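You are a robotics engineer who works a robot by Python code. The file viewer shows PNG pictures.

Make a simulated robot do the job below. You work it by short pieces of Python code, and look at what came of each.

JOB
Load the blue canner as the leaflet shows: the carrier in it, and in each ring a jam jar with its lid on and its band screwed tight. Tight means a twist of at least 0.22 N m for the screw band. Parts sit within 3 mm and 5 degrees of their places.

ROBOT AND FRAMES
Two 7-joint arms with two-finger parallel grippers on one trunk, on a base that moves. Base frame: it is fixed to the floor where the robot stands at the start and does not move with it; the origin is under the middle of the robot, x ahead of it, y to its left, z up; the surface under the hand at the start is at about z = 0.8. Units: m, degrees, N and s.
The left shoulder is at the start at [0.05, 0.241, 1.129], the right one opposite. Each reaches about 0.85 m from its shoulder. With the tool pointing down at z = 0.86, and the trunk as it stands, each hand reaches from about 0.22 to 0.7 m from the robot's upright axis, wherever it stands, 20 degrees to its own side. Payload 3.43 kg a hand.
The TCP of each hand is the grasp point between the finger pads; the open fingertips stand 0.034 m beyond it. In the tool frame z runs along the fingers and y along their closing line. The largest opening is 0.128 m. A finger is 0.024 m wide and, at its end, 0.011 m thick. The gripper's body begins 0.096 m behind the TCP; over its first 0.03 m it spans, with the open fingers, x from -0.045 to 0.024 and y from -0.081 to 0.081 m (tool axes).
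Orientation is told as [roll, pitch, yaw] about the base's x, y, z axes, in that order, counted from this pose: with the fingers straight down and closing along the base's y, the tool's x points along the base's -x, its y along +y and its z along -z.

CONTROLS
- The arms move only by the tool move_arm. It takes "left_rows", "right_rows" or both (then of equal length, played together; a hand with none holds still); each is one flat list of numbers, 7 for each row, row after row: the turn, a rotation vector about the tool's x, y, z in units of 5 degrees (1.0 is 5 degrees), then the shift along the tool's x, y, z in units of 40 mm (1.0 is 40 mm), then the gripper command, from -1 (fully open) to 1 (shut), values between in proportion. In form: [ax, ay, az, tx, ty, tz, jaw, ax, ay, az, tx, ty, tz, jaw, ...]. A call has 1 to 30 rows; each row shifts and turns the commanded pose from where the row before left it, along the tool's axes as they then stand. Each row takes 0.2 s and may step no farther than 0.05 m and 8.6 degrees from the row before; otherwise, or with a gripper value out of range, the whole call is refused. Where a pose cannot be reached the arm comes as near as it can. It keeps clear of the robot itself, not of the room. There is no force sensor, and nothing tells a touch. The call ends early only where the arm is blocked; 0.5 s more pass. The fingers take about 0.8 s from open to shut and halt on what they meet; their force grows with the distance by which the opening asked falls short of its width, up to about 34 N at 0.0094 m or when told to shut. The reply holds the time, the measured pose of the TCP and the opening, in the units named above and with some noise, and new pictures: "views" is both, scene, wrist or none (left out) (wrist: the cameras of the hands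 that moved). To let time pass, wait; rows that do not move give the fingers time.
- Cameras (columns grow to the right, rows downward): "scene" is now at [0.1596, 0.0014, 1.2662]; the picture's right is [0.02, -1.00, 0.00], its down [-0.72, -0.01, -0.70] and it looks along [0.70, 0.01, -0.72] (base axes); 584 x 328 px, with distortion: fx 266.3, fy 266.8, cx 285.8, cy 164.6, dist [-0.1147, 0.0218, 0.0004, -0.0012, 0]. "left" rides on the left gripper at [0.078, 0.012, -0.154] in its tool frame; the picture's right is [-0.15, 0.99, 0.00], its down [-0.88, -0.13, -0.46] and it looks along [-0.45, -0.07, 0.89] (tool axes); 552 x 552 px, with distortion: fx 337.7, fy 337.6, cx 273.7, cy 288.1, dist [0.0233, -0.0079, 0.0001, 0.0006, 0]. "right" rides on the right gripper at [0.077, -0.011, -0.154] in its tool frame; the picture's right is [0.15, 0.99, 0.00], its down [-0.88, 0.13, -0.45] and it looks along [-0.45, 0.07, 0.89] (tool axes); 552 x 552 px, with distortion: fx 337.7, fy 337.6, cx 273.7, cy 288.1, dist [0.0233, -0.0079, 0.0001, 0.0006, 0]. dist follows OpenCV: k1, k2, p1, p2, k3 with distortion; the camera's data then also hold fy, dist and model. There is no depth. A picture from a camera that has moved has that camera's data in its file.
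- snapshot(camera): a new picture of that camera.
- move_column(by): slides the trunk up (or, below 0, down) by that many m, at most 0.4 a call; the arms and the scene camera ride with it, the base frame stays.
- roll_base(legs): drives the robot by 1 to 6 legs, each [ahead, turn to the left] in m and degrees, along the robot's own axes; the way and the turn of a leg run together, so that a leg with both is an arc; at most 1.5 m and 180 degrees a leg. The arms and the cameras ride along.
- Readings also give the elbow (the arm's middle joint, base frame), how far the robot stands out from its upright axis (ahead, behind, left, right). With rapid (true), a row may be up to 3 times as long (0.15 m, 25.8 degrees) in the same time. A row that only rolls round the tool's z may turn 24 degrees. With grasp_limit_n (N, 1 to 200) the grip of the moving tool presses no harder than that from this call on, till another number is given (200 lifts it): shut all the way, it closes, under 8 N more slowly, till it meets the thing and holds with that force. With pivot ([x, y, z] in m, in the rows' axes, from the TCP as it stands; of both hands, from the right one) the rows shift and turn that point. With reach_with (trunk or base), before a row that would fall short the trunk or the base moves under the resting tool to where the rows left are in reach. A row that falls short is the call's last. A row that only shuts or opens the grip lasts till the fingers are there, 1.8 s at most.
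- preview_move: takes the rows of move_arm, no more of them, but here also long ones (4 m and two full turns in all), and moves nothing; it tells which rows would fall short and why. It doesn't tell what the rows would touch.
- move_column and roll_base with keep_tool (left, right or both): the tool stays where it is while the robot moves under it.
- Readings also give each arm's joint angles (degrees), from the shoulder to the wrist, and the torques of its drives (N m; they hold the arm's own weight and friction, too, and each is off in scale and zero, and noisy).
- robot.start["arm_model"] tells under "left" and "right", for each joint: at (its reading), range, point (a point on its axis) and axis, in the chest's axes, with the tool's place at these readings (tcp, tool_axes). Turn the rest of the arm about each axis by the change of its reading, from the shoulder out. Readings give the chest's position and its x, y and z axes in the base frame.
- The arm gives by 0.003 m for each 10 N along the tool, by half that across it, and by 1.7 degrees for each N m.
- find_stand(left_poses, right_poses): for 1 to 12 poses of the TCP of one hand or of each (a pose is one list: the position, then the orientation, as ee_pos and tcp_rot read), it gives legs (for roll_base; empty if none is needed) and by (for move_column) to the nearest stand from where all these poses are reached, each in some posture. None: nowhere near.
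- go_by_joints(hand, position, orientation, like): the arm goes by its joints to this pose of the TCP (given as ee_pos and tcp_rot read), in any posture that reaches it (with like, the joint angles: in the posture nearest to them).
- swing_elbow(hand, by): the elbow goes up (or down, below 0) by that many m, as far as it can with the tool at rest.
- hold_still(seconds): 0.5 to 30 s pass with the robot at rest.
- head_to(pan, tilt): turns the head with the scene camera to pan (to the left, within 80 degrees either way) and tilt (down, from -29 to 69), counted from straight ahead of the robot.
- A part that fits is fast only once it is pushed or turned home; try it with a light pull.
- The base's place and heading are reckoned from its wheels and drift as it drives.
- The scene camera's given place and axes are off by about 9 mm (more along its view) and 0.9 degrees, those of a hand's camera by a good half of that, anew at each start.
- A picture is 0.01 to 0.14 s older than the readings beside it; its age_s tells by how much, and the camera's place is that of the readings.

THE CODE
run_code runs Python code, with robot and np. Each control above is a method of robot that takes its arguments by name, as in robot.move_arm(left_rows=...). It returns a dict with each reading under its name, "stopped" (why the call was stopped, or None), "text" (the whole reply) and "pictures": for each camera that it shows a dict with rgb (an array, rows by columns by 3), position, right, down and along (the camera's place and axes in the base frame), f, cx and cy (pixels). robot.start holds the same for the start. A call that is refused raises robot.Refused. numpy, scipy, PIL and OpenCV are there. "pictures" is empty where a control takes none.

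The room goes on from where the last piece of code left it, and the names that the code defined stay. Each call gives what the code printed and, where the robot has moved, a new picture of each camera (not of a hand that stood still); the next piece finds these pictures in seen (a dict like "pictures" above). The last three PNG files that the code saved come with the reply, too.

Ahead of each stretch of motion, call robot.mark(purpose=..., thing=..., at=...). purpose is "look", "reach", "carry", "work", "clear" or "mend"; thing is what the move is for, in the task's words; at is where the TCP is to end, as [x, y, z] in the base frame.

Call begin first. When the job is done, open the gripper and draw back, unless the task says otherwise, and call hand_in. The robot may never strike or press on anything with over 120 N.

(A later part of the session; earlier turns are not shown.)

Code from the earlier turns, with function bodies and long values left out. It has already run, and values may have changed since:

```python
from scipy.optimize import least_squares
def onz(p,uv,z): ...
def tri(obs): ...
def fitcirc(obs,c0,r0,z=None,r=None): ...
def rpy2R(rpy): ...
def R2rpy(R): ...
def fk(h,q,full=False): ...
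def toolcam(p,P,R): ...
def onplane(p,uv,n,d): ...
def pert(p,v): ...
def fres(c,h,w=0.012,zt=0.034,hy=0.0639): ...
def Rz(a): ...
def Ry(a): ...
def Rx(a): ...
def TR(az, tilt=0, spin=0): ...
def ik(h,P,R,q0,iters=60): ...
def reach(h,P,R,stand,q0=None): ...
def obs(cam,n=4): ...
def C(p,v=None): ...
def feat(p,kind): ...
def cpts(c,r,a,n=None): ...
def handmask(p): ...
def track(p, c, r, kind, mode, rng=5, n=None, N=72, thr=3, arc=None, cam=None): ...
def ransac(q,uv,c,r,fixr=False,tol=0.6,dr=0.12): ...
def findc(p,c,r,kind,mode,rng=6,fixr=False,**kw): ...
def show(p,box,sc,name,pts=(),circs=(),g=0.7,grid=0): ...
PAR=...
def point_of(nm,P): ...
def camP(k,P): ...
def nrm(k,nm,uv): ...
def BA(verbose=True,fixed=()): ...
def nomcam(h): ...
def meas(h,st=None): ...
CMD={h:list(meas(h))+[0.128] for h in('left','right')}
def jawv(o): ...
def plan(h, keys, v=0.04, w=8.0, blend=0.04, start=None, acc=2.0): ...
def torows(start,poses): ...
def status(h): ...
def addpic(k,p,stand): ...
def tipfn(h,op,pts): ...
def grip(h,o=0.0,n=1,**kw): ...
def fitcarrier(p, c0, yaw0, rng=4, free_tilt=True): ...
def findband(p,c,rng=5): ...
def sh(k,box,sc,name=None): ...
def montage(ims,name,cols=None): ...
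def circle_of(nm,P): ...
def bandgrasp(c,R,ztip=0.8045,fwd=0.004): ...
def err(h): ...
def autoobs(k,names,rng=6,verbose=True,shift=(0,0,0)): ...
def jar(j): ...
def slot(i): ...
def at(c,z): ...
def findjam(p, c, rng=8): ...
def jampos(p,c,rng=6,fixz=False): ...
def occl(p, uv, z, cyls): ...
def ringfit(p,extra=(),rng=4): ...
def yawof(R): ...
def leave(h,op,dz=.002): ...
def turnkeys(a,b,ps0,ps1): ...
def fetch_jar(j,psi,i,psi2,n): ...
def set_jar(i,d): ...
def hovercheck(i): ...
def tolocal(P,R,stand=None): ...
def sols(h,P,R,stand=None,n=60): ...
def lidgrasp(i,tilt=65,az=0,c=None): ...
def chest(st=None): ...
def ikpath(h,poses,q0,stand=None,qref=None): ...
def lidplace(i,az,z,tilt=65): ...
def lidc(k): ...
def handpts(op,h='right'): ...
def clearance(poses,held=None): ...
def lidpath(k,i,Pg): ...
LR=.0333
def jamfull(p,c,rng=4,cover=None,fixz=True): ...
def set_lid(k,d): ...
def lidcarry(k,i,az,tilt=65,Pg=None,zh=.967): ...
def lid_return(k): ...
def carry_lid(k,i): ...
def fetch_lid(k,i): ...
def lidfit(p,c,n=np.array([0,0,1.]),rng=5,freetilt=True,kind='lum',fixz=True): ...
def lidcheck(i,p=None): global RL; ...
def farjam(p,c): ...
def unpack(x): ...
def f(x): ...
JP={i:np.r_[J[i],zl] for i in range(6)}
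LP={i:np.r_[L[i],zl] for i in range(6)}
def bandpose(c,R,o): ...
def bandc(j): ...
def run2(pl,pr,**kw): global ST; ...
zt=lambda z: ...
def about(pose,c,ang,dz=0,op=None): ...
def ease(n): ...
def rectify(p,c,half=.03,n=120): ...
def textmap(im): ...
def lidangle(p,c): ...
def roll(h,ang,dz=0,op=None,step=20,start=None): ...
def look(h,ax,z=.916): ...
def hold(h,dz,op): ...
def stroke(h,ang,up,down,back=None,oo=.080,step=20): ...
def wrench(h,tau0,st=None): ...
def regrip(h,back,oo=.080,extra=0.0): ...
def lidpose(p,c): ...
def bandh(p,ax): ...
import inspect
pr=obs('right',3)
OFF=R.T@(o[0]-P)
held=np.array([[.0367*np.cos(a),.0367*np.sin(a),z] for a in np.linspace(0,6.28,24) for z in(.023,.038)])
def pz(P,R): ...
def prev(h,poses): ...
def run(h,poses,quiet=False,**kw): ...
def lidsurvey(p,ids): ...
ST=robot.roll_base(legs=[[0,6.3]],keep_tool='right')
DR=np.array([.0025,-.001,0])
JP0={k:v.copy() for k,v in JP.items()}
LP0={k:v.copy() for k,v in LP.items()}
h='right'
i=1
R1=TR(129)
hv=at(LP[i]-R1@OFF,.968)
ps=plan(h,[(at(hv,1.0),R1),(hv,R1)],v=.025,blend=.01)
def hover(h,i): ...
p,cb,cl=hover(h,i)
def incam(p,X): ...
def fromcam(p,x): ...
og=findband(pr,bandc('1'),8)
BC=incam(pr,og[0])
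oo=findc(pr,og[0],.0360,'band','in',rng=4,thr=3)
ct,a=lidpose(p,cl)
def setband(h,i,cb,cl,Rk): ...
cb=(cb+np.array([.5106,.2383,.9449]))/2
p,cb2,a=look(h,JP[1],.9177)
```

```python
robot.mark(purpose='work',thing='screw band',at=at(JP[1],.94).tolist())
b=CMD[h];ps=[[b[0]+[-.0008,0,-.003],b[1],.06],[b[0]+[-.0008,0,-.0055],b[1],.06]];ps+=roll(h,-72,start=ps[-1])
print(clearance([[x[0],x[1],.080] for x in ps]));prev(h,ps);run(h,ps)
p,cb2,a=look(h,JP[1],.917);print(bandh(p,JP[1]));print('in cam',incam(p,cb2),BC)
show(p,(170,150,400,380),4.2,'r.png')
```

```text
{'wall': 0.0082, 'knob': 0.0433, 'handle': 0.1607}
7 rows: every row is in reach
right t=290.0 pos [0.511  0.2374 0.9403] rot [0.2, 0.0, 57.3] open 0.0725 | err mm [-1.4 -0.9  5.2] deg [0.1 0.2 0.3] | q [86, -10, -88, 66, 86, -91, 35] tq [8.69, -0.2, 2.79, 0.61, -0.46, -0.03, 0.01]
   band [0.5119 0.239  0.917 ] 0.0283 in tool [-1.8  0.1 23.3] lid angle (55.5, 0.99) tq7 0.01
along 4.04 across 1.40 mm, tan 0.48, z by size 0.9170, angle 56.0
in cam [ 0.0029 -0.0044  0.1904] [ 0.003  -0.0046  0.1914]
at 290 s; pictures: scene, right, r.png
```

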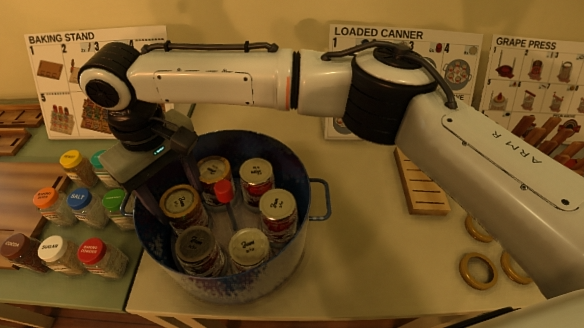

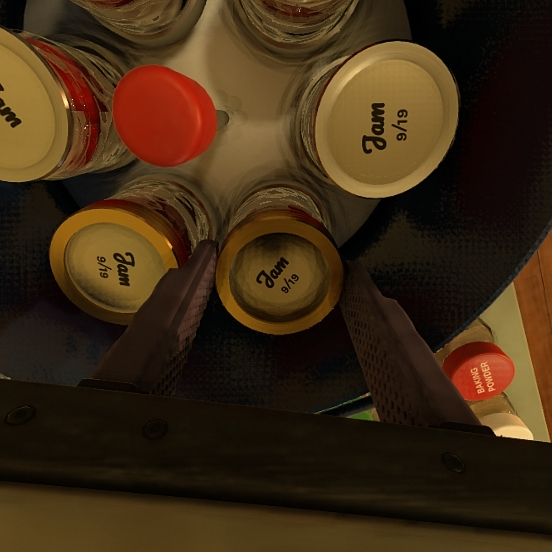

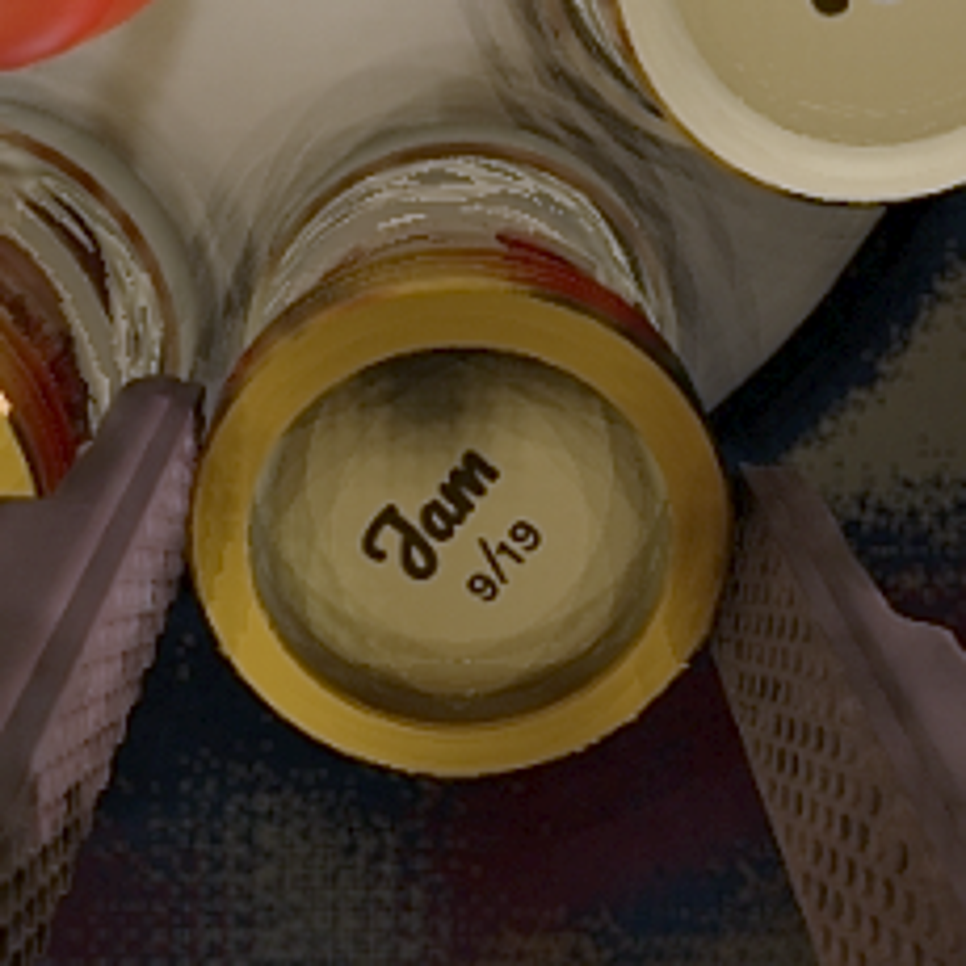

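```python
def psi(h): R=CMD[h][1];return np.degrees(np.arctan2(-R[1,0],-R[0,0]))
def clear2(poses):
    best=1
    for P,R,op in poses:
        W=P+handpts(op)@R.T;r=np.linalg.norm(W[:,:2]-np.array([PAR['rimx'],PAR['rimy']])-DR[:2],axis=1)
        best=min(best,np.hypot(np.maximum(abs(r-.148)-.002,0),np.maximum(W[:,2]-.961,0)).min())
    return round(float(best),4)
def rollseq(start,ang,first=(),op=None,step=22):
    # pure rolls, 'first' are the opening steps; eases out
    s=np.sign(ang);A=abs(ang);st=list(first);rest=A-sum(st);tail=[13,6];n=max(1,int(np.ceil((rest-sum(tail))/step)))
    st+=[(rest-sum(tail))/n]*n+tail
    return [[start[0],Rz(s*a)@start[1],start[2] if op is None else op] for a in np.cumsum(st)]
def totop(h,back,zt=.957):
    b=CMD[h];up=max(0,meas(h)[0][2]-b[0][2]-.001);z0=b[0][2]+up
    ps=[[at(b[0],z0),b[1],.06],[at(b[0],z0),b[1],.080]]
    ps+=[[at(b[0],z0+(zt-z0)*t),Rz(a)@b[1],.080] for t,a in((.3,2),(.75,8),(1,16))]
    ps+=rollseq(ps[-1],back-16,first=(14,16,18),op=.057)
    return ps
ps=totop(h,193);print(len(ps),[clear2([x]) for x in ps],clear2([[x[0],x[1],.08] for x in ps[:8]]));prev(h,ps);run(h,ps)
p,cb2,a=look(h,JP[1],.917);print('in cam',incam(p,cb2),psi(h))
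show(p,(170,130,400,360),4.2,'r.png')
```

```text
15 [0.0156, 0.0078, 0.0087, 0.0117, 0.0166, 0.0313, 0.0291, 0.0203, 0.0133, 0.0106, 0.0111, 0.0111, 0.0153, 0.0199, 0.0224] 0.0078
15 rows: every row is in reach
right t=293.9 pos [0.5119 0.2377 0.9571] rot [0.1, 0.3, -110.0] open 0.0578 | err mm [-0.5 -0.6  0.1] deg [ 0.2 -0.2 -0. ] | q [89, -10, -87, 67, 88, -92, -158] tq [11.29, -2.27, 5.37, 0.74, 0.07, -0.02, -0.07]
   band [0.5107 0.2401 0.917 ] 0.0285 in tool [ 1.6 -2.  40.1] lid angle (56.0, 0.98) tq7 -0.07
in cam [ 0.0022 -0.0157  0.2044] -110.00000000000003
at 294 s; pictures: scene, right, r.png
```

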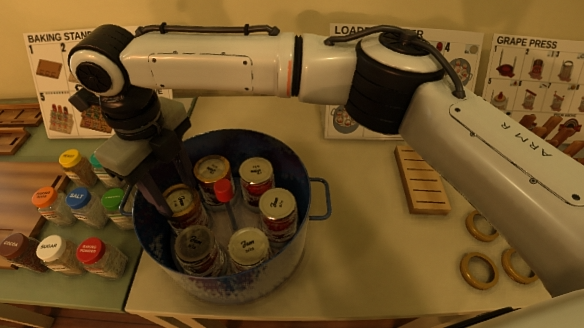

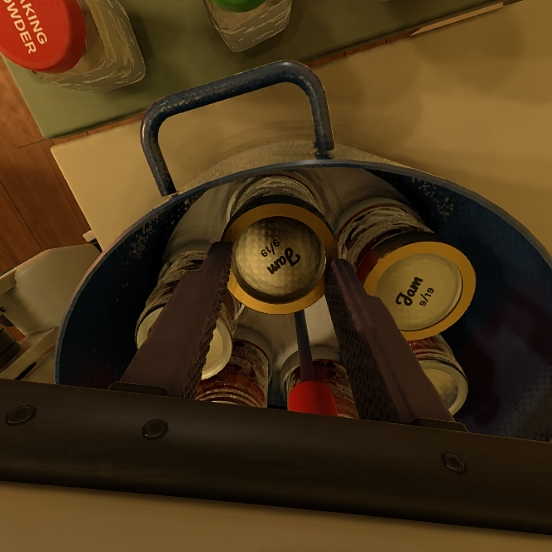

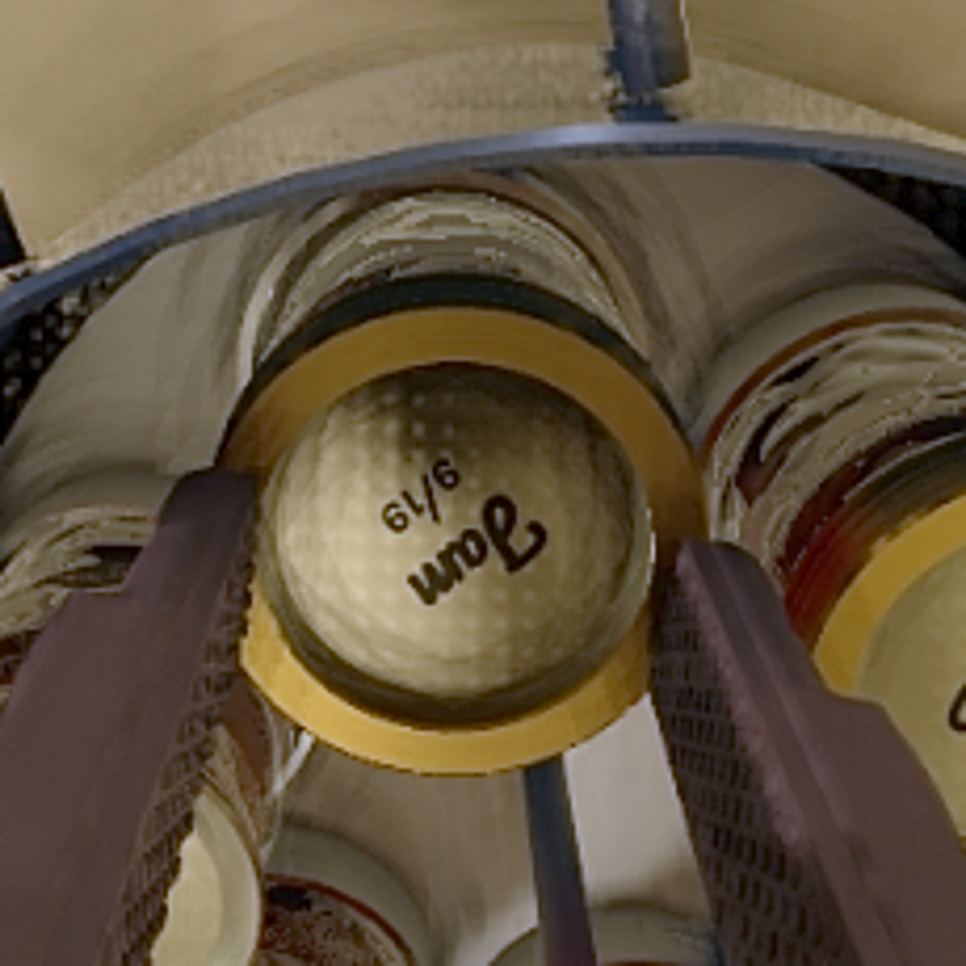

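```python
BIAS=np.array([-.0001,-.00095,0])
def centre(h,cb):
    P,R=meas(h);d=cb-P-R@BIAS;d[2]=0;return d
def topstroke(h,d,zp,ang,step=20):
    b=CMD[h];P=b[0]+d;n=max(2,int(np.ceil((b[0][2]-zp)/.008)))
    ps=[[at(P,b[0][2]+(zp-b[0][2])*t),b[1],.057] for t in np.arange(1,n+1)/n]
    return ps+rollseq(ps[-1],-ang,first=(7,14),step=step)
d=centre(h,cb2);print(d)
ps=topstroke(h,d,.941,210);print(len(ps),clear2(ps));prev(h,ps);run(h,ps)
p,cb2,a=look(h,JP[1],.915);print(bandh(p,JP[1]),psi(h))
show(p,(170,130,400,360),4.2,'r.png')
```

```text
[-0.0002  0.0021  0.    ]
16 0.0076
16 rows: every row is in reach
right t=297.6 pos [0.5124 0.2394 0.9494] rot [-0.1, -0.1, 40.0] open 0.0573 | err mm [ 0.3 -1.   8.4] deg [-0.  -0.1 -0. ] | q [86, -11, -86, 65, 85, -93, 52] tq [6.06, -2.74, 1.85, 0.96, 0.34, 0.63, -0.01]
   band [0.5131 0.238  0.915 ] 0.0286 in tool [ 0.4 -1.4 34.4] lid angle (55.5, 0.98) tq7 -0.01
along 2.64 across 1.68 mm, tan 0.43, z by size 0.9169, angle 55.5 40.00000000000002
at 298 s; pictures: scene, right, r.png
```

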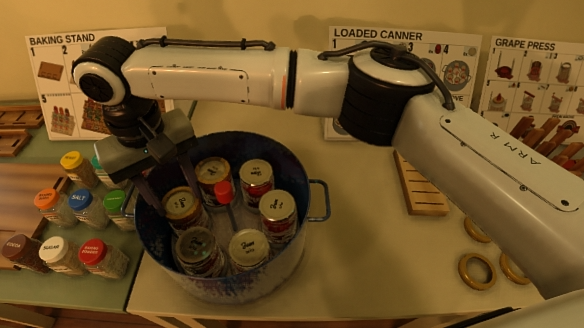

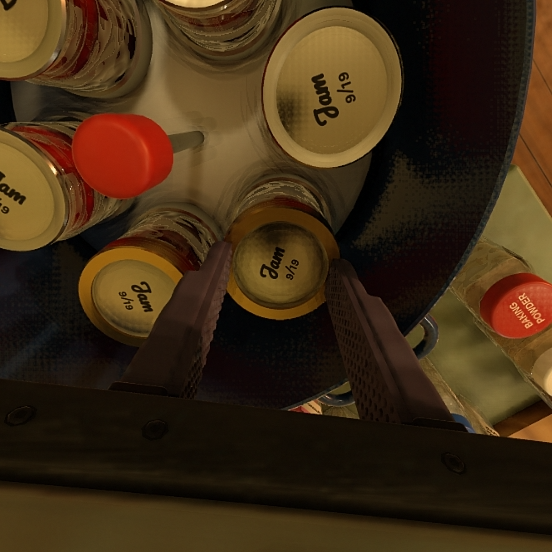

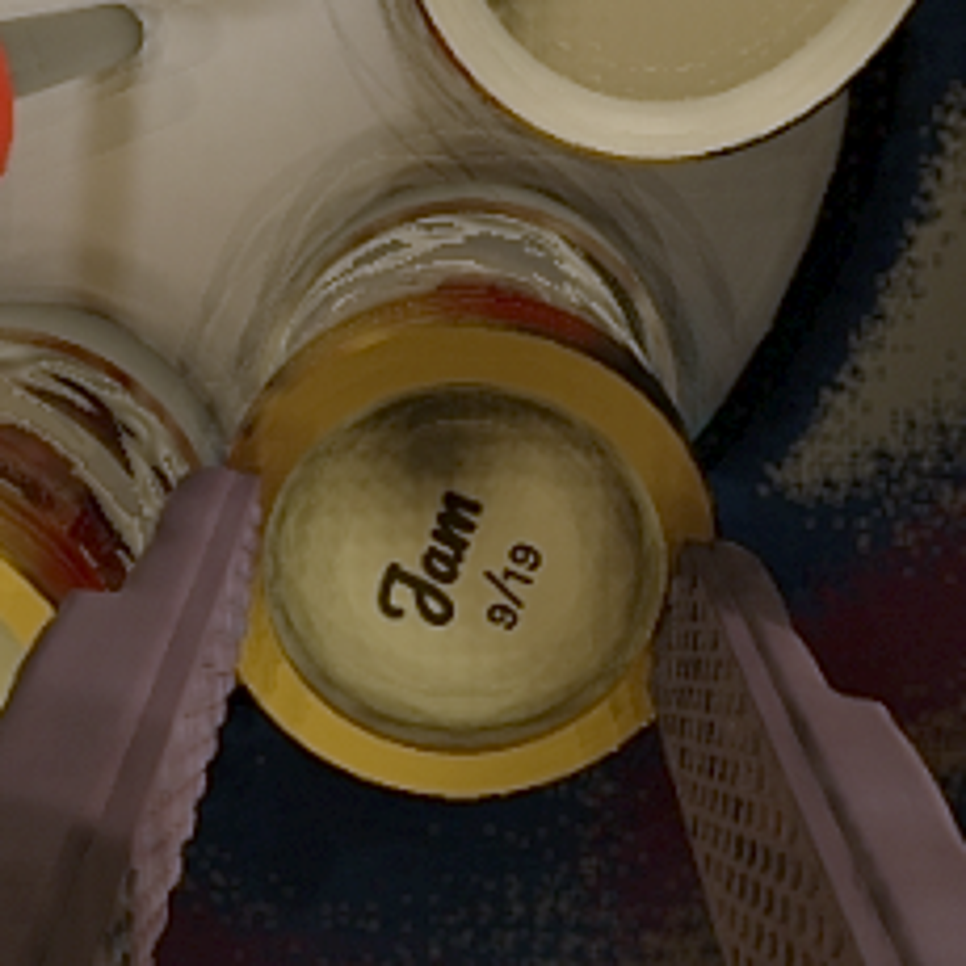

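```python
def laststroke(h,back,a1,a2,d=np.zeros(3),zl=.9545,z1=.9375,z2=.9265):
    b=CMD[h];P=b[0]+d
    ps=[[at(b[0],min(b[0][2]+.008,zl)),b[1],.057],[at(P,zl),b[1],.057]]
    ps+=rollseq(ps[-1],back,first=(8,16),step=23);R=ps[-1][1]
    ps+=[[at(P,.947),R,.057],[at(P,z1),R,.057]]
    k=int(np.ceil((a1-21-13)/21));st=[7,14]+[(a1-21-13)/k]*k+[13]
    ps+=[[at(P,z1),Rz(-a)@R,.057] for a in np.cumsum(st)];R=ps[-1][1]
    n=int(round(a2/8));zs=[z1+(z2-z1)*min(1,(j+1)/3) for j in range(n)]
    ps+=[[at(P,z),Rz(-a2*(j+1)/n)@R,.057] for j,z in enumerate(zs)]
    return ps
ps=laststroke(h,160,150,48,d=np.array([-.0003,0,0]));print(len(ps),clear2(ps));prev(h,ps);run(h,ps)
p,cb2,a=look(h,JP[1],.913);print(bandh(p,JP[1]),psi(h))
show(p,(170,130,400,360),4.2,'r.png')
```

```text
29 0.0075
29 rows: every row is in reach
right t=303.7 pos [0.5105 0.2403 0.9466] rot [0.0, -0.4, 3.0] open 0.0573 | err mm [-1.3 -0.1 20.1] deg [ 0.  -0.4  1. ] | q [84, -11, -83, 65, 81, -95, 88] tq [-0.78, -0.54, -3.47, -0.22, 0.31, 1.0, 0.28]
   band [0.5113 0.2396 0.913 ] 0.0279 in tool [-0.5 -0.8 33.6] lid angle (32.5, 0.99) tq7 0.28
along 2.04 across 1.65 mm, tan 0.45, z by size 0.9102, angle 32.5 2.0000000000000395
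at 304 s; pictures: scene, right, r.png
```

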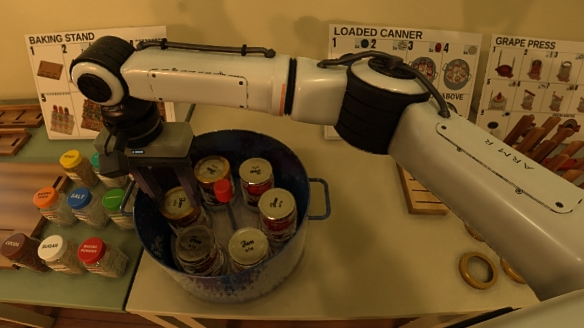

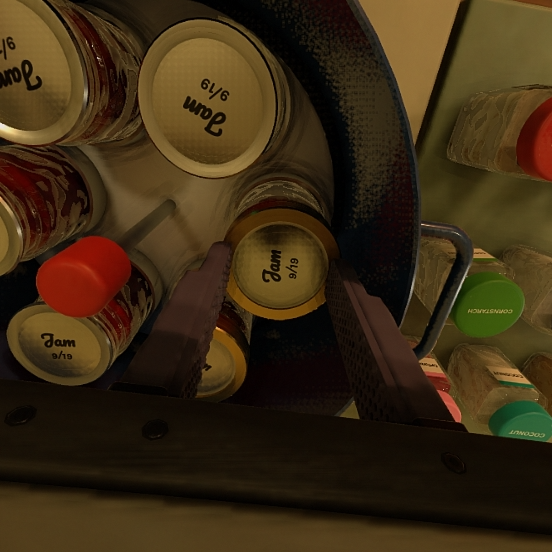

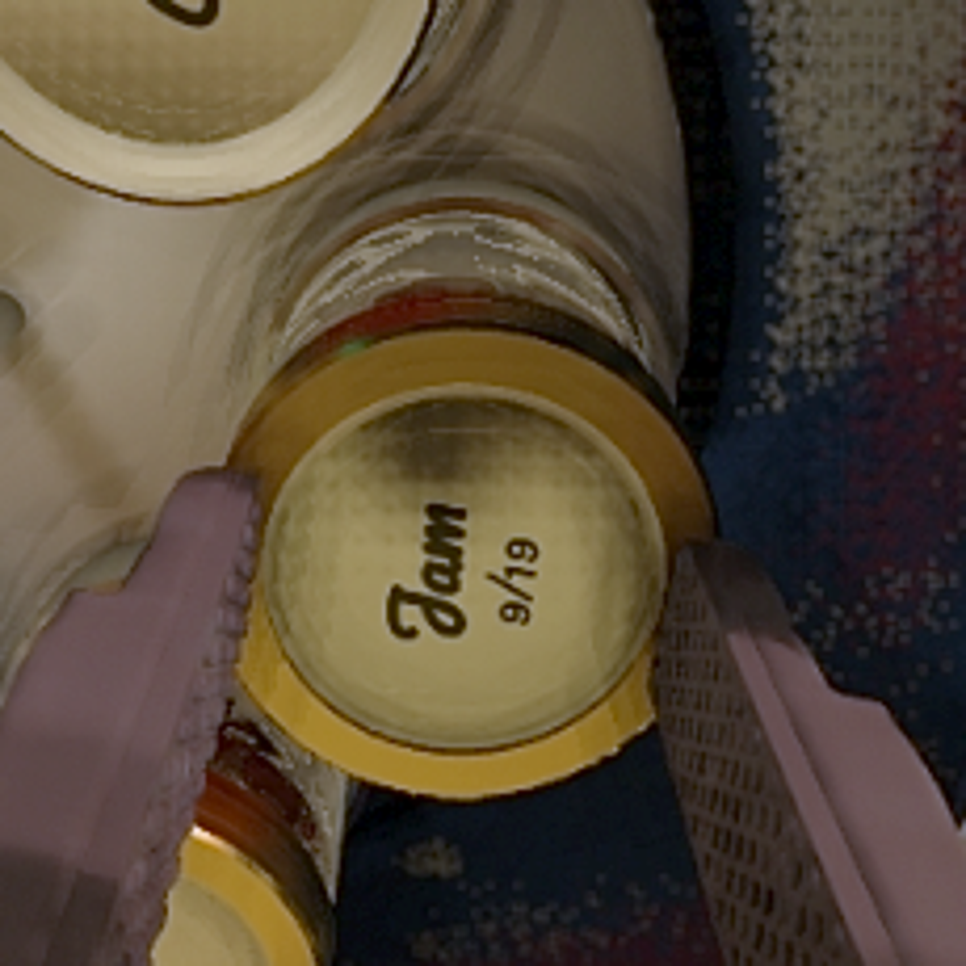

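```python
def toband(h,j,ps_,zh=.875,via=None):
    b=CMD[h];c=bandc(j)+DR+[.001,-.002,0];p0=psi(h)
    if p0<-90: p0+=360
    ps=[[at(b[0],z),b[1],.057] for z in(.935,.947)]
    via=via or [np.array([.505,-.10,1.02])]
    pts=[at(b[0],1.03)]+via+[at(c,zh+.04),at(c,zh)]
    L=np.cumsum([0]+[np.linalg.norm(y-x) for x,y in zip(pts,pts[1:])]);f=np.minimum(1,.1+.9*L/L[-2])
    keys=[(x,TR(p0+(ps_-p0)*t),.057 if k==0 else .086) for k,(x,t) in enumerate(zip(pts,f))]
    return ps+plan(h,keys,start=ps[-1],blend=.035,v=.042),c
ps,c=toband(h,'2',110);print(len(ps),clearance(ps[3:]),clear2(ps))
Q,e=ikpath(h,ps,np.array(ST['right_joint angles']));print(Q[::3].round(),e)
prev(h,ps)
robot.mark(purpose='reach',thing='screw band',at=at(c,.838).tolist())
run(h,ps)
pr=obs(h,3);o=findband(pr,at(c,.816),9);print(o[0],o[1],centre(h,o[0]))
show(pr,(130,100,430,400),3,'r.png',pts=[o[2]])
```

```text
22 {'wall': 0.01, 'knob': 0.0233, 'handle': 0.0324} 0.0084
[[  83.  -11.  -83.   64.   80.  -94.   89.]
 [  88.  -12.  -80.   63.   84.  -99.   83.]
 [  89.    4.  -76.   86.   88. -104.   72.]
 [  86.   26.  -72.  111.   92. -107.   55.]
 [  82.   51.  -66.  127.   96. -107.   28.]
 [  72.   80.  -64.  138.   94.  -98.   -9.]
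 [  63.  108.  -73.  139.   89.  -78.  -55.]
 [  58.  111.  -84.  134.   81.  -66.  -68.]] 7.27020371083193e-05
22 rows: every row is in reach
right t=308.4 pos [ 0.4539 -0.363   0.875 ] rot [0.0, 0.0, 110.3] open 0.0853 | err mm [-1.  -2.4  0. ] deg [0.  0.  0.3] | q [71, 112, -95, 134, 79, -69, -70] tq [2.51, 4.13, 4.84, 1.76, 0.06, -0.01, -0.03]
[ 0.4531 -0.3591  0.816 ] 0.0282 [-0.0017  0.0034  0.    ]
at 308 s; pictures: scene, right, r.png
```

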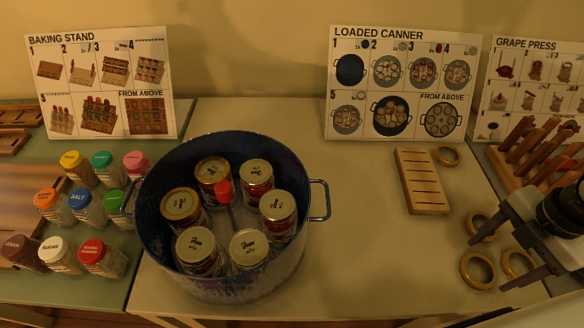

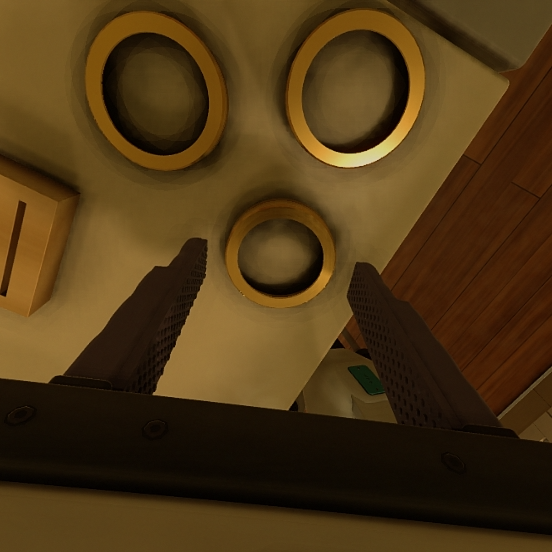

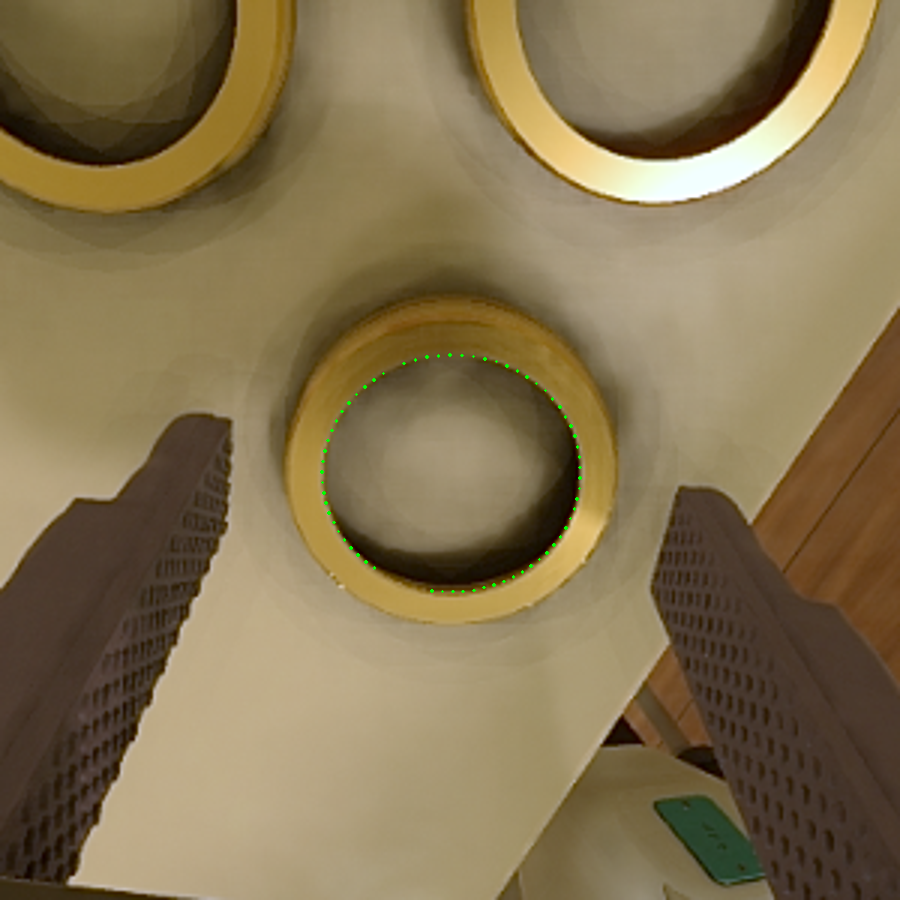

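```python
BP={}
for j in '34':
    oj=findband(pr,bandc(j)+DR,10);BP[j]=oj[0];print(j,oj[0],oj[1],len(oj[2]))
def pickband(h,cb,zg=.838):
    global pr,BC,OFF
    b=CMD[h];g=at(b[0]+centre(h,cb),zg)
    ps=plan(h,[(at(g,.858),b[1],.086),(g,b[1],.086)],v=.02,blend=.008,acc=1.5)+[[g,b[1],.06]]
    run(h,ps)
    pr=obs(h,3);o=findband(pr,cb,8);P,R=meas(h);OFF=R.T@(o[0]-P)-[.0005,0,0];BC=incam(pr,P+R@OFF);print('in tool',np.round(OFF*1000,1),'r',o[1],'cam',BC)
    assert .070<ST[h+'_opening']<.075
def toslot(h,i,ps_,via):
    b=CMD[h];p0=psi(h)
    if p0<-90: p0+=360
    off=np.array([OFF[0],0,0]);hv=at(LP[i]-TR(ps_)@off,.968)
    pts=[at(b[0],.885)]+via+[at(hv,1.03),hv]
    L=np.cumsum([0]+[np.linalg.norm(y-x) for x,y in zip(pts,pts[1:])]);f=np.minimum(1,L/L[-2])
    return plan(h,[(x,TR(p0+(ps_-p0)*t),.06) for x,t in zip(pts,f)],blend=.035,v=.042)
def hover(h,i):
    p=obs(h,4);cb=fromcam(p,BC);o=findband(p,cb,5);print('band',cb,'seen',o[0],o[1])
    q=C(p);d=LP[i][:2]-q['position'][:2];a0=np.degrees(np.arctan2(d[1],d[0]));c=LP[i].copy()
    for g in(5,2.5):
        uv=track(p,c+[0,0,.001],LR,'lum','in',g,thr=4,arc=(a0-80,a0+80),N=60);X=onz(q,uv,.913)
        c[:2]=least_squares(lambda x:np.linalg.norm(X[:,:2]-x,axis=1)-LR,c[:2],loss='cauchy',f_scale=.0003,x_scale=1e-3).x
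    ct,a=lidpose(p,c)
    print('lid',c.round(4),'vs map',((c-LP[i])*1000).round(1),len(uv),'by text vs map',((ct-LP[i])*1000).round(1),a,'band-lid',((cb-c)*1000).round(1))
    show(p,(170,150,400,380),4.2,'r.png',pts=[o[2],uv],circs=[(c,LR)]);return p,cb,c
pickband(h,o[0])
i=2;ps=toslot(h,i,189,[np.array([.49,-.22,.985]),np.array([.49,-.06,1.03])])
print(len(ps),clearance(ps,held));prev(h,ps)
robot.mark(purpose='carry',thing='screw band',at=at(JP[i],.94).tolist())
run(h,ps);p,cb,cl=hover(h,i)
```

```text
3 [ 0.4645 -0.4599  0.816 ] 0.0282 72
4 [ 0.5567 -0.4077  0.816 ] 0.0282 72
right t=310.3 pos [ 0.4519 -0.3597  0.8388] rot [0.0, 0.2, 110.1] open 0.0719 | err mm [-1.3 -2.6  0.8] deg [-0.2 -0.1  0.1] | q [71, 108, -102, 132, 73, -64, -67] tq [2.59, 2.96, 4.36, 1.87, 0.04, 0.03, -0.07]
in tool [ 1.1 -2.3 22.8] r 0.0281 cam [ 0.0032 -0.006   0.1887]
19 {'wall': 0.0199, 'knob': 0.029, 'handle': 0.0322}
19 rows: every row is in reach
right t=314.6 pos [0.4362 0.1881 0.9673] rot [0.1, -0.2, -171.1] open 0.0719 | err mm [ 0.5  0.2 -0.7] deg [-0.1  0.2 -0.1] | q [88, -2, -86, 92, 88, -94, -79] tq [10.18, -1.01, 5.96, 0.79, -0.05, 0.16, -0.05]
band [0.4364 0.1884 0.9471] seen [0.4363 0.1883 0.9471] 0.0286
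lid [0.4355 0.1891 0.912 ] vs map [-1.2  1.   0. ] 60 by text vs map [1.4 0.1 1. ] 99.0 band-lid [ 0.9 -0.7 35.1]
at 315 s; pictures: scene, right, r.png
```

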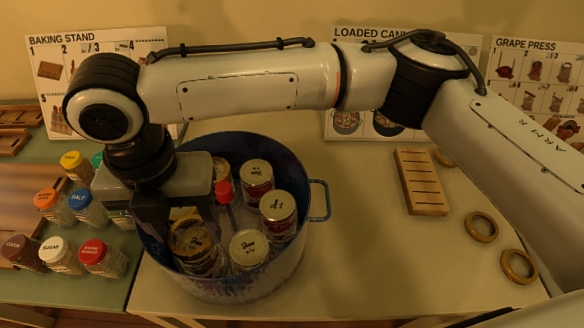

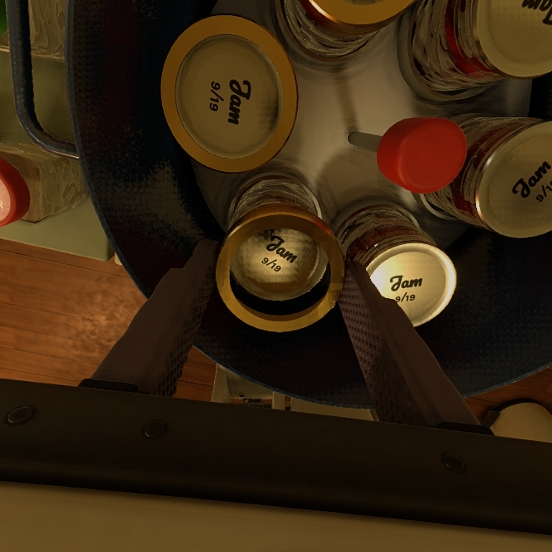

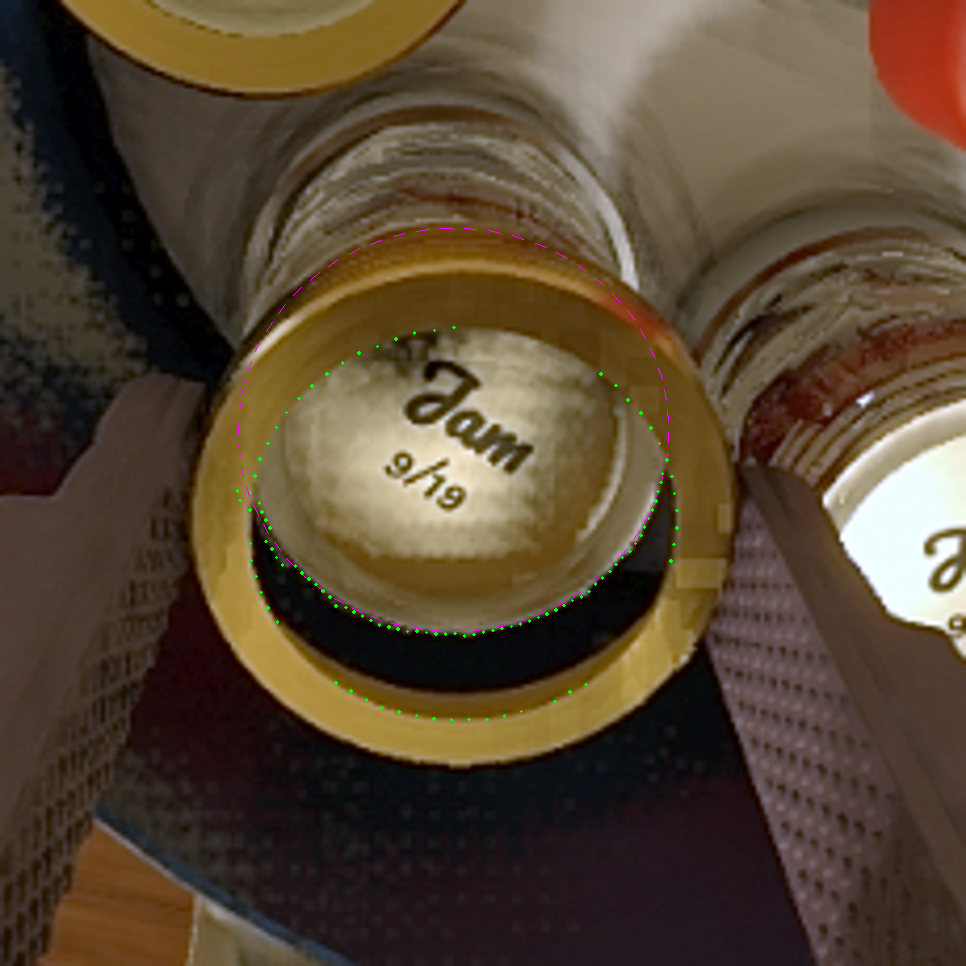

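```python
def toolpose(p):
    # tool pose that goes with a picture's (averaged) camera pose
    Mc=np.array([p['right'],p['down'],p['along']]).T;R=Mc@MT.T;U,_,Vt=np.linalg.svd(R);R=U@Vt
    return p['position']-R@np.array([.077,-.011,-.154]),R
p=obs(h,16);P,R=meas(h);MT=R.T@np.array([p['right'],p['down'],p['along']]).T;print(MT,R.T@(p['position']-P))
def intool(p,X): P,R=toolpose(p);return R.T@(X-P)
def fixdepth(p,x,zt):
    c0=intool(p,fromcam(p,np.zeros(3)));c1=intool(p,fromcam(p,x));return x*(zt-c0[2])/(c1[2]-c0[2])
print('before',intool(p,fromcam(p,BC)),'grip picture tool z',toolpose(pr)[0],'now',toolpose(p)[0],P)
BC=fixdepth(p,BC,.0226);print('after',intool(p,fromcam(p,BC)))
src=inspect.getsource(hover).replace('obs(h,4)','obs(h,12)');exec(src)
p,cb,cl=hover(h,i)
```

```text
[[ 0.1458 -0.8802 -0.4517]
 [ 0.9894  0.1303  0.0655]
 [ 0.0012 -0.4564  0.8898]] [ 0.0772 -0.0107 -0.155 ]
before [ 0.0001 -0.0006  0.0212] grip picture tool z [ 0.4539 -0.3601  0.8372] now [0.4364 0.1879 0.9683] [0.4362 0.1881 0.9673]
after [-0.0006 -0.0004  0.0226]
band [0.4357 0.1882 0.9457] seen [0.4356 0.1881 0.9457] 0.0288
lid [0.4355 0.1891 0.912 ] vs map [-1.2  1.   0. ] 60 by text vs map [1.4 0.1 1. ] 99.0 band-lid [ 0.2 -0.9 33.7]
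at 315 s; pictures: r.png
```

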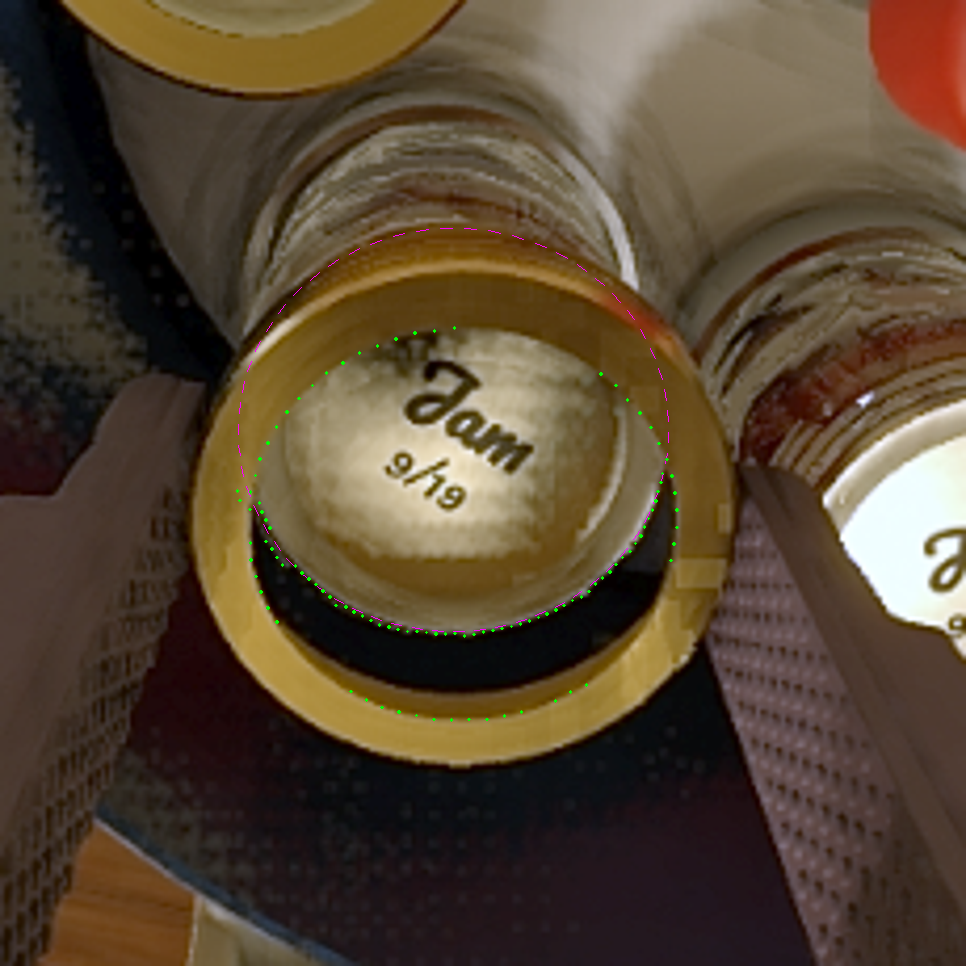

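```python
cb[2]=.9452;R1=CMD[h][1]
d=setband(h,i,cb,cl+[.0002,0,0],R1)
p,cb2,a=look(h,JP[i],.9177);print('jar',JP[i],'cmd',CMD[h][0],bandh(p,JP[i]))
show(p,(170,150,400,380),4.2,'r.png')
```

```text
right t=315.9 pos [0.4343 0.1876 0.9483] rot [0.1, -0.2, -171.2] open 0.0719 | err mm [-0.6 -1.4  0. ] deg [-0.1  0.2 -0.2] | q [86, -2, -87, 92, 86, -93, -78] tq [10.14, -1.07, 6.07, 1.21, 0.02, 0.12, -0.08]
right t=316.9 pos [0.4341 0.1884 0.9406] rot [0.0, -0.1, -171.1] open 0.0718 | err mm [ 1.4 -1.1  0.3] deg [-0.   0.1 -0.1] | q [85, -2, -88, 92, 86, -92, -78] tq [9.69, -1.45, 5.87, 0.6, 0.04, 0.01, -0.13]
   band [0.4326 0.1891 0.9177] 0.0286 in tool [-1.4 -0.9 22.9] lid angle (98.0, 0.97) tq7 -0.13
jar [0.4337 0.1888 0.912 ] cmd [0.4327 0.1895 0.9403] along 5.26 across -0.92 mm, tan 0.47, z by size 0.9197, angle 98.0
at 317 s; pictures: scene, right, r.png
```

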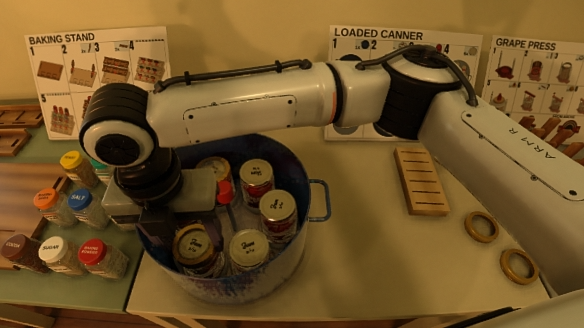

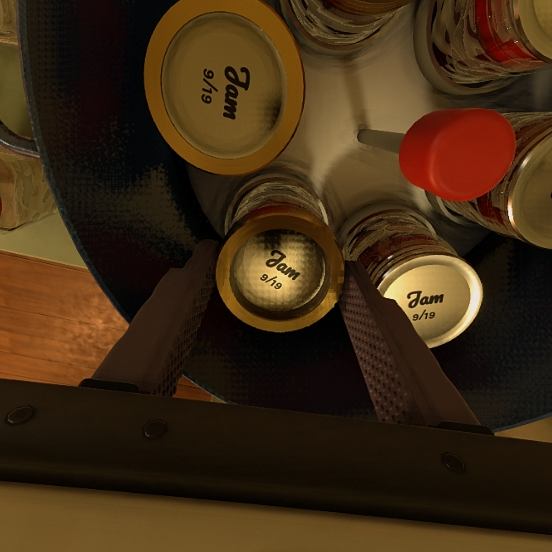

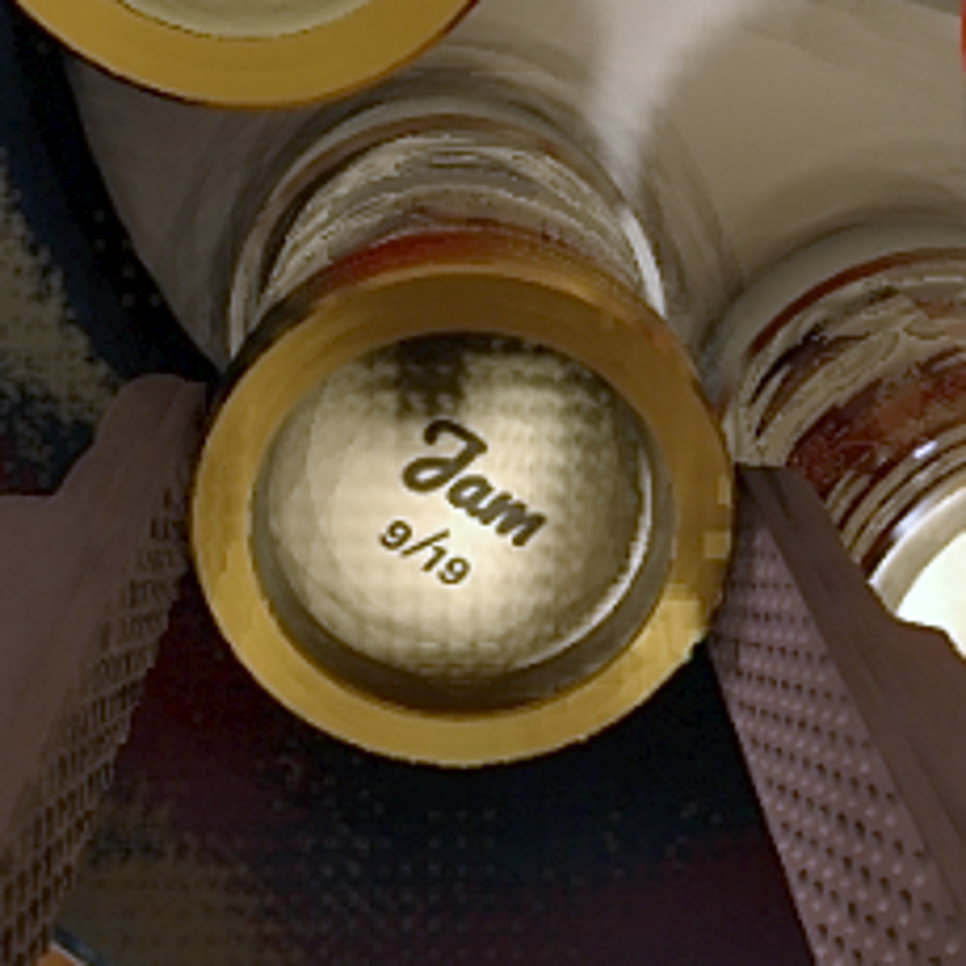

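```python
def firststroke(h,i,ang=72,d=np.zeros(3)):
    b=CMD[h];z0=meas(h)[0][2];ps=[[b[0]+d+[0,0,-.003],b[1],.06],[b[0]+d+[0,0,-.0055],b[1],.06]];ps+=roll(h,-ang,start=ps[-1])
    cw=clear2([[x[0],x[1],.080] for x in ps]);print('wall',cw);assert cw>.002
    prev(h,ps);run(h,ps);p,cb2,a=look(h,JP[i],.917);print(bandh(p,JP[i]),'dz',meas(h)[0][2]-z0);return p,cb2,a
robot.mark(purpose='work',thing='screw band',at=at(JP[i],.94).tolist())
p,cb2,a=firststroke(h,i,d=np.array([.0005,0,0]))
im1=show(p,(170,150,400,380),3,None)
if meas(h)[0][2]<.9415 and abs(a-98)<15:
    ps=totop(h,143);print(len(ps),clear2(ps),clear2([[x[0],x[1],.08] for x in ps[:8]]));prev(h,ps);run(h,ps)
    p,cb2,a=look(h,JP[i],.917);print(intool(p,cb2),psi(h))
montage([im1,show(p,(170,130,400,360),3,None)],'r.png')
```

```text
wall 0.0039
7 rows: every row is in reach
right t=318.7 pos [0.431  0.1882 0.9392] rot [0.0, -0.1, 117.2] open 0.0718 | err mm [-2.2 -1.3  4.4] deg [0.1 0.  0.2] | q [84, -3, -87, 92, 84, -93, -7] tq [7.77, -1.44, 3.7, 0.96, -0.23, 0.72, -0.03]
   band [0.4328 0.1893 0.917 ] 0.0285 in tool [-0.1 -2.1 22.2] lid angle (98.0, 0.98) tq7 -0.03
along 4.63 across 1.12 mm, tan 0.47, z by size 0.9184, angle 98.0 dz -0.0013999999999999568
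13 0.0039 0.0039
13 rows: every row is in reach
right t=321.9 pos [0.4327 0.1884 0.9562] rot [0.0, 0.1, -99.8] open 0.0569 | err mm [-0.5 -1.1 -0.8] deg [ 0.1 -0.   0.2] | q [88, -3, -87, 92, 88, -93, -149] tq [10.2, -1.41, 5.98, 1.02, 0.02, -0.07, -0.03]
   band [0.4325 0.1879 0.917 ] 0.0286 in tool [-0.6 -0.1 39.2] lid angle (99.0, 0.98) tq7 -0.03
[-0.0013 -0.0004  0.0401] -100.0
at 322 s; pictures: scene, right, r.png
```

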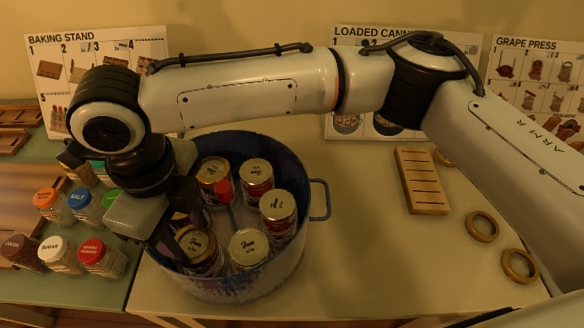

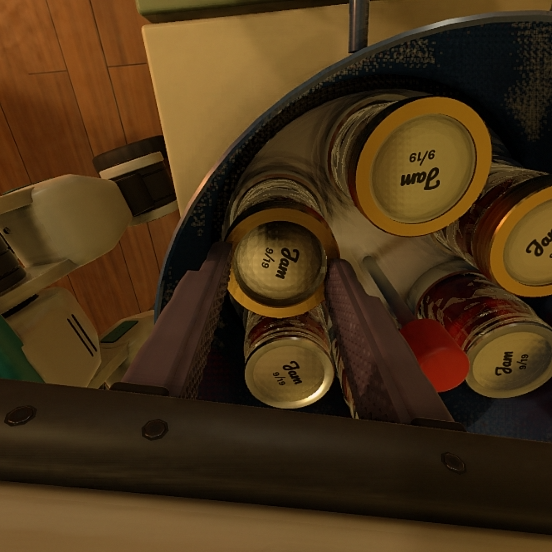

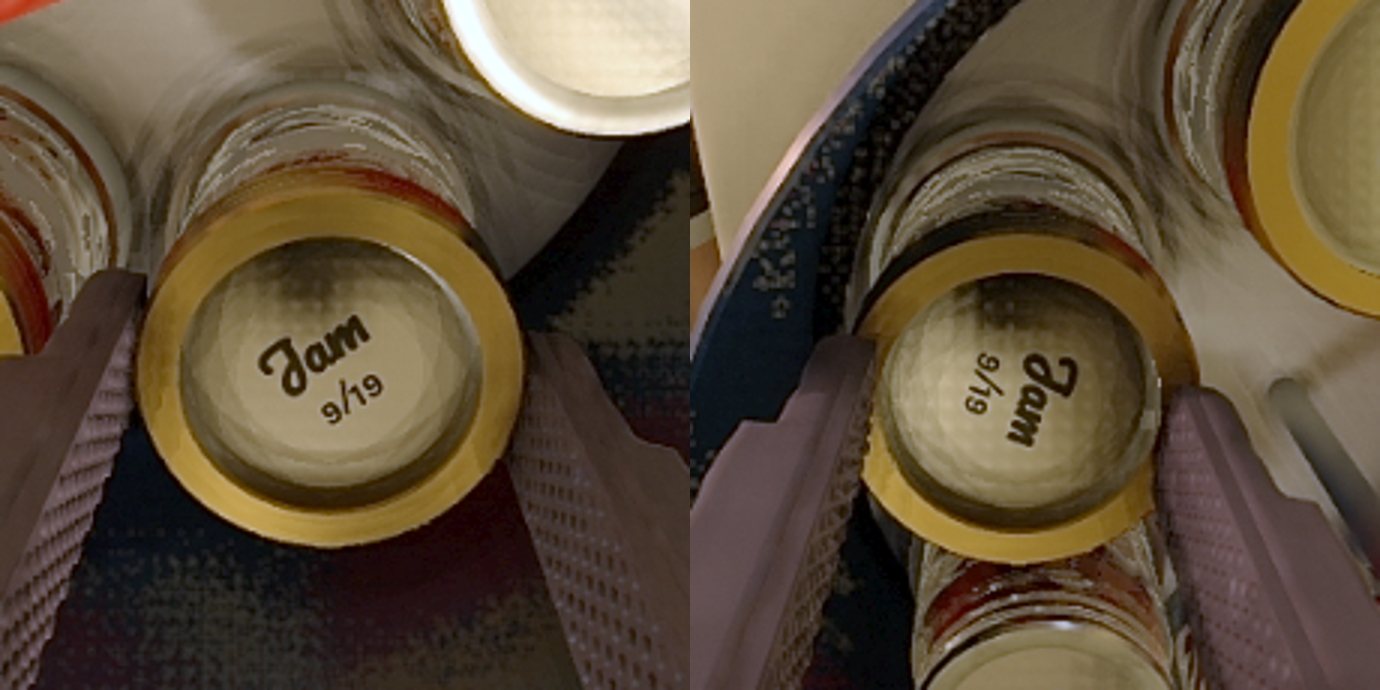

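```python
def centre2(p,cb):
    t=intool(p,cb)-[0,-.0005,0];t[2]=0;d=toolpose(p)[1]@t;d[2]=0;return d
def rundown(h,i,p,cb2,a0,ang1=210,back=160):
    d=centre2(p,cb2)*.8;print('shift',d.round(4));assert np.linalg.norm(d)<.004
    ps=topstroke(h,d,.941,ang1);cw=clear2(ps);print('wall',cw);assert cw>.002;prev(h,ps);run(h,ps)
    p,cb2,a=look(h,JP[i],.915);im1=show(p,(170,130,400,360),3,None);print(intool(p,cb2))
    da=(a-a0+180)%360-180
    if not(.9475<meas(h)[0][2]<.9508 and abs(da)<6): im1.save('r.png');print('check');return p
    ps=laststroke(h,back,150+210-ang1,48,d=centre2(p,cb2)*.5);cw=clear2(ps);print('wall',cw);assert cw>.002;prev(h,ps);run(h,ps)
    p,cb2,a=look(h,JP[i],.913);print(bandh(p,JP[i]),'psi',psi(h),'jar turned',(a-a0+180)%360-180,intool(p,cb2))
    montage([im1,show(p,(170,130,400,360),3,None)],'r.png');return p
p=rundown(h,i,p,cb2,98.5)
```

```text
shift [-0.0001 -0.0011  0.    ]
wall 0.0065
16 rows: every row is in reach
right t=325.5 pos [0.4336 0.1889 0.9496] rot [0.0, -0.4, 50.3] open 0.0569 | err mm [0.5 0.5 8.6] deg [ 0.3 -0.3  0.3] | q [82, -3, -82, 92, 82, -98, 60] tq [5.41, -1.94, 0.89, 1.34, 0.61, -0.29, 0.01]
   band [0.4341 0.1884 0.915 ] 0.0285 in tool [ 0.3 -0.8 34.6] lid angle (98.0, 0.99) tq7 0.01
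[ 0.0003 -0.0005  0.0347]
wall 0.0065
29 rows: every row is in reach
right t=331.6 pos [0.433  0.1899 0.9477] rot [0.3, -0.8, 13.3] open 0.0569 | err mm [-0.   1.6 21.2] deg [ 0.5 -0.7  1.3] | q [78, -4, -80, 92, 77, -101, 96] tq [0.86, 0.38, -5.11, -1.4, 0.16, 0.46, 0.2]
   band [0.4333 0.1877 0.913 ] 0.0281 in tool [ 0.7 -2.4 34.7] lid angle (75.5, 0.97) tq7 0.2
along 1.04 across 1.44 mm, tan 0.45, z by size 0.9115, angle 76.0 psi 12.000000000000064 jar turned -23.0 [-0.0005 -0.0012  0.0347]
at 332 s; pictures: scene, right, r.png
```

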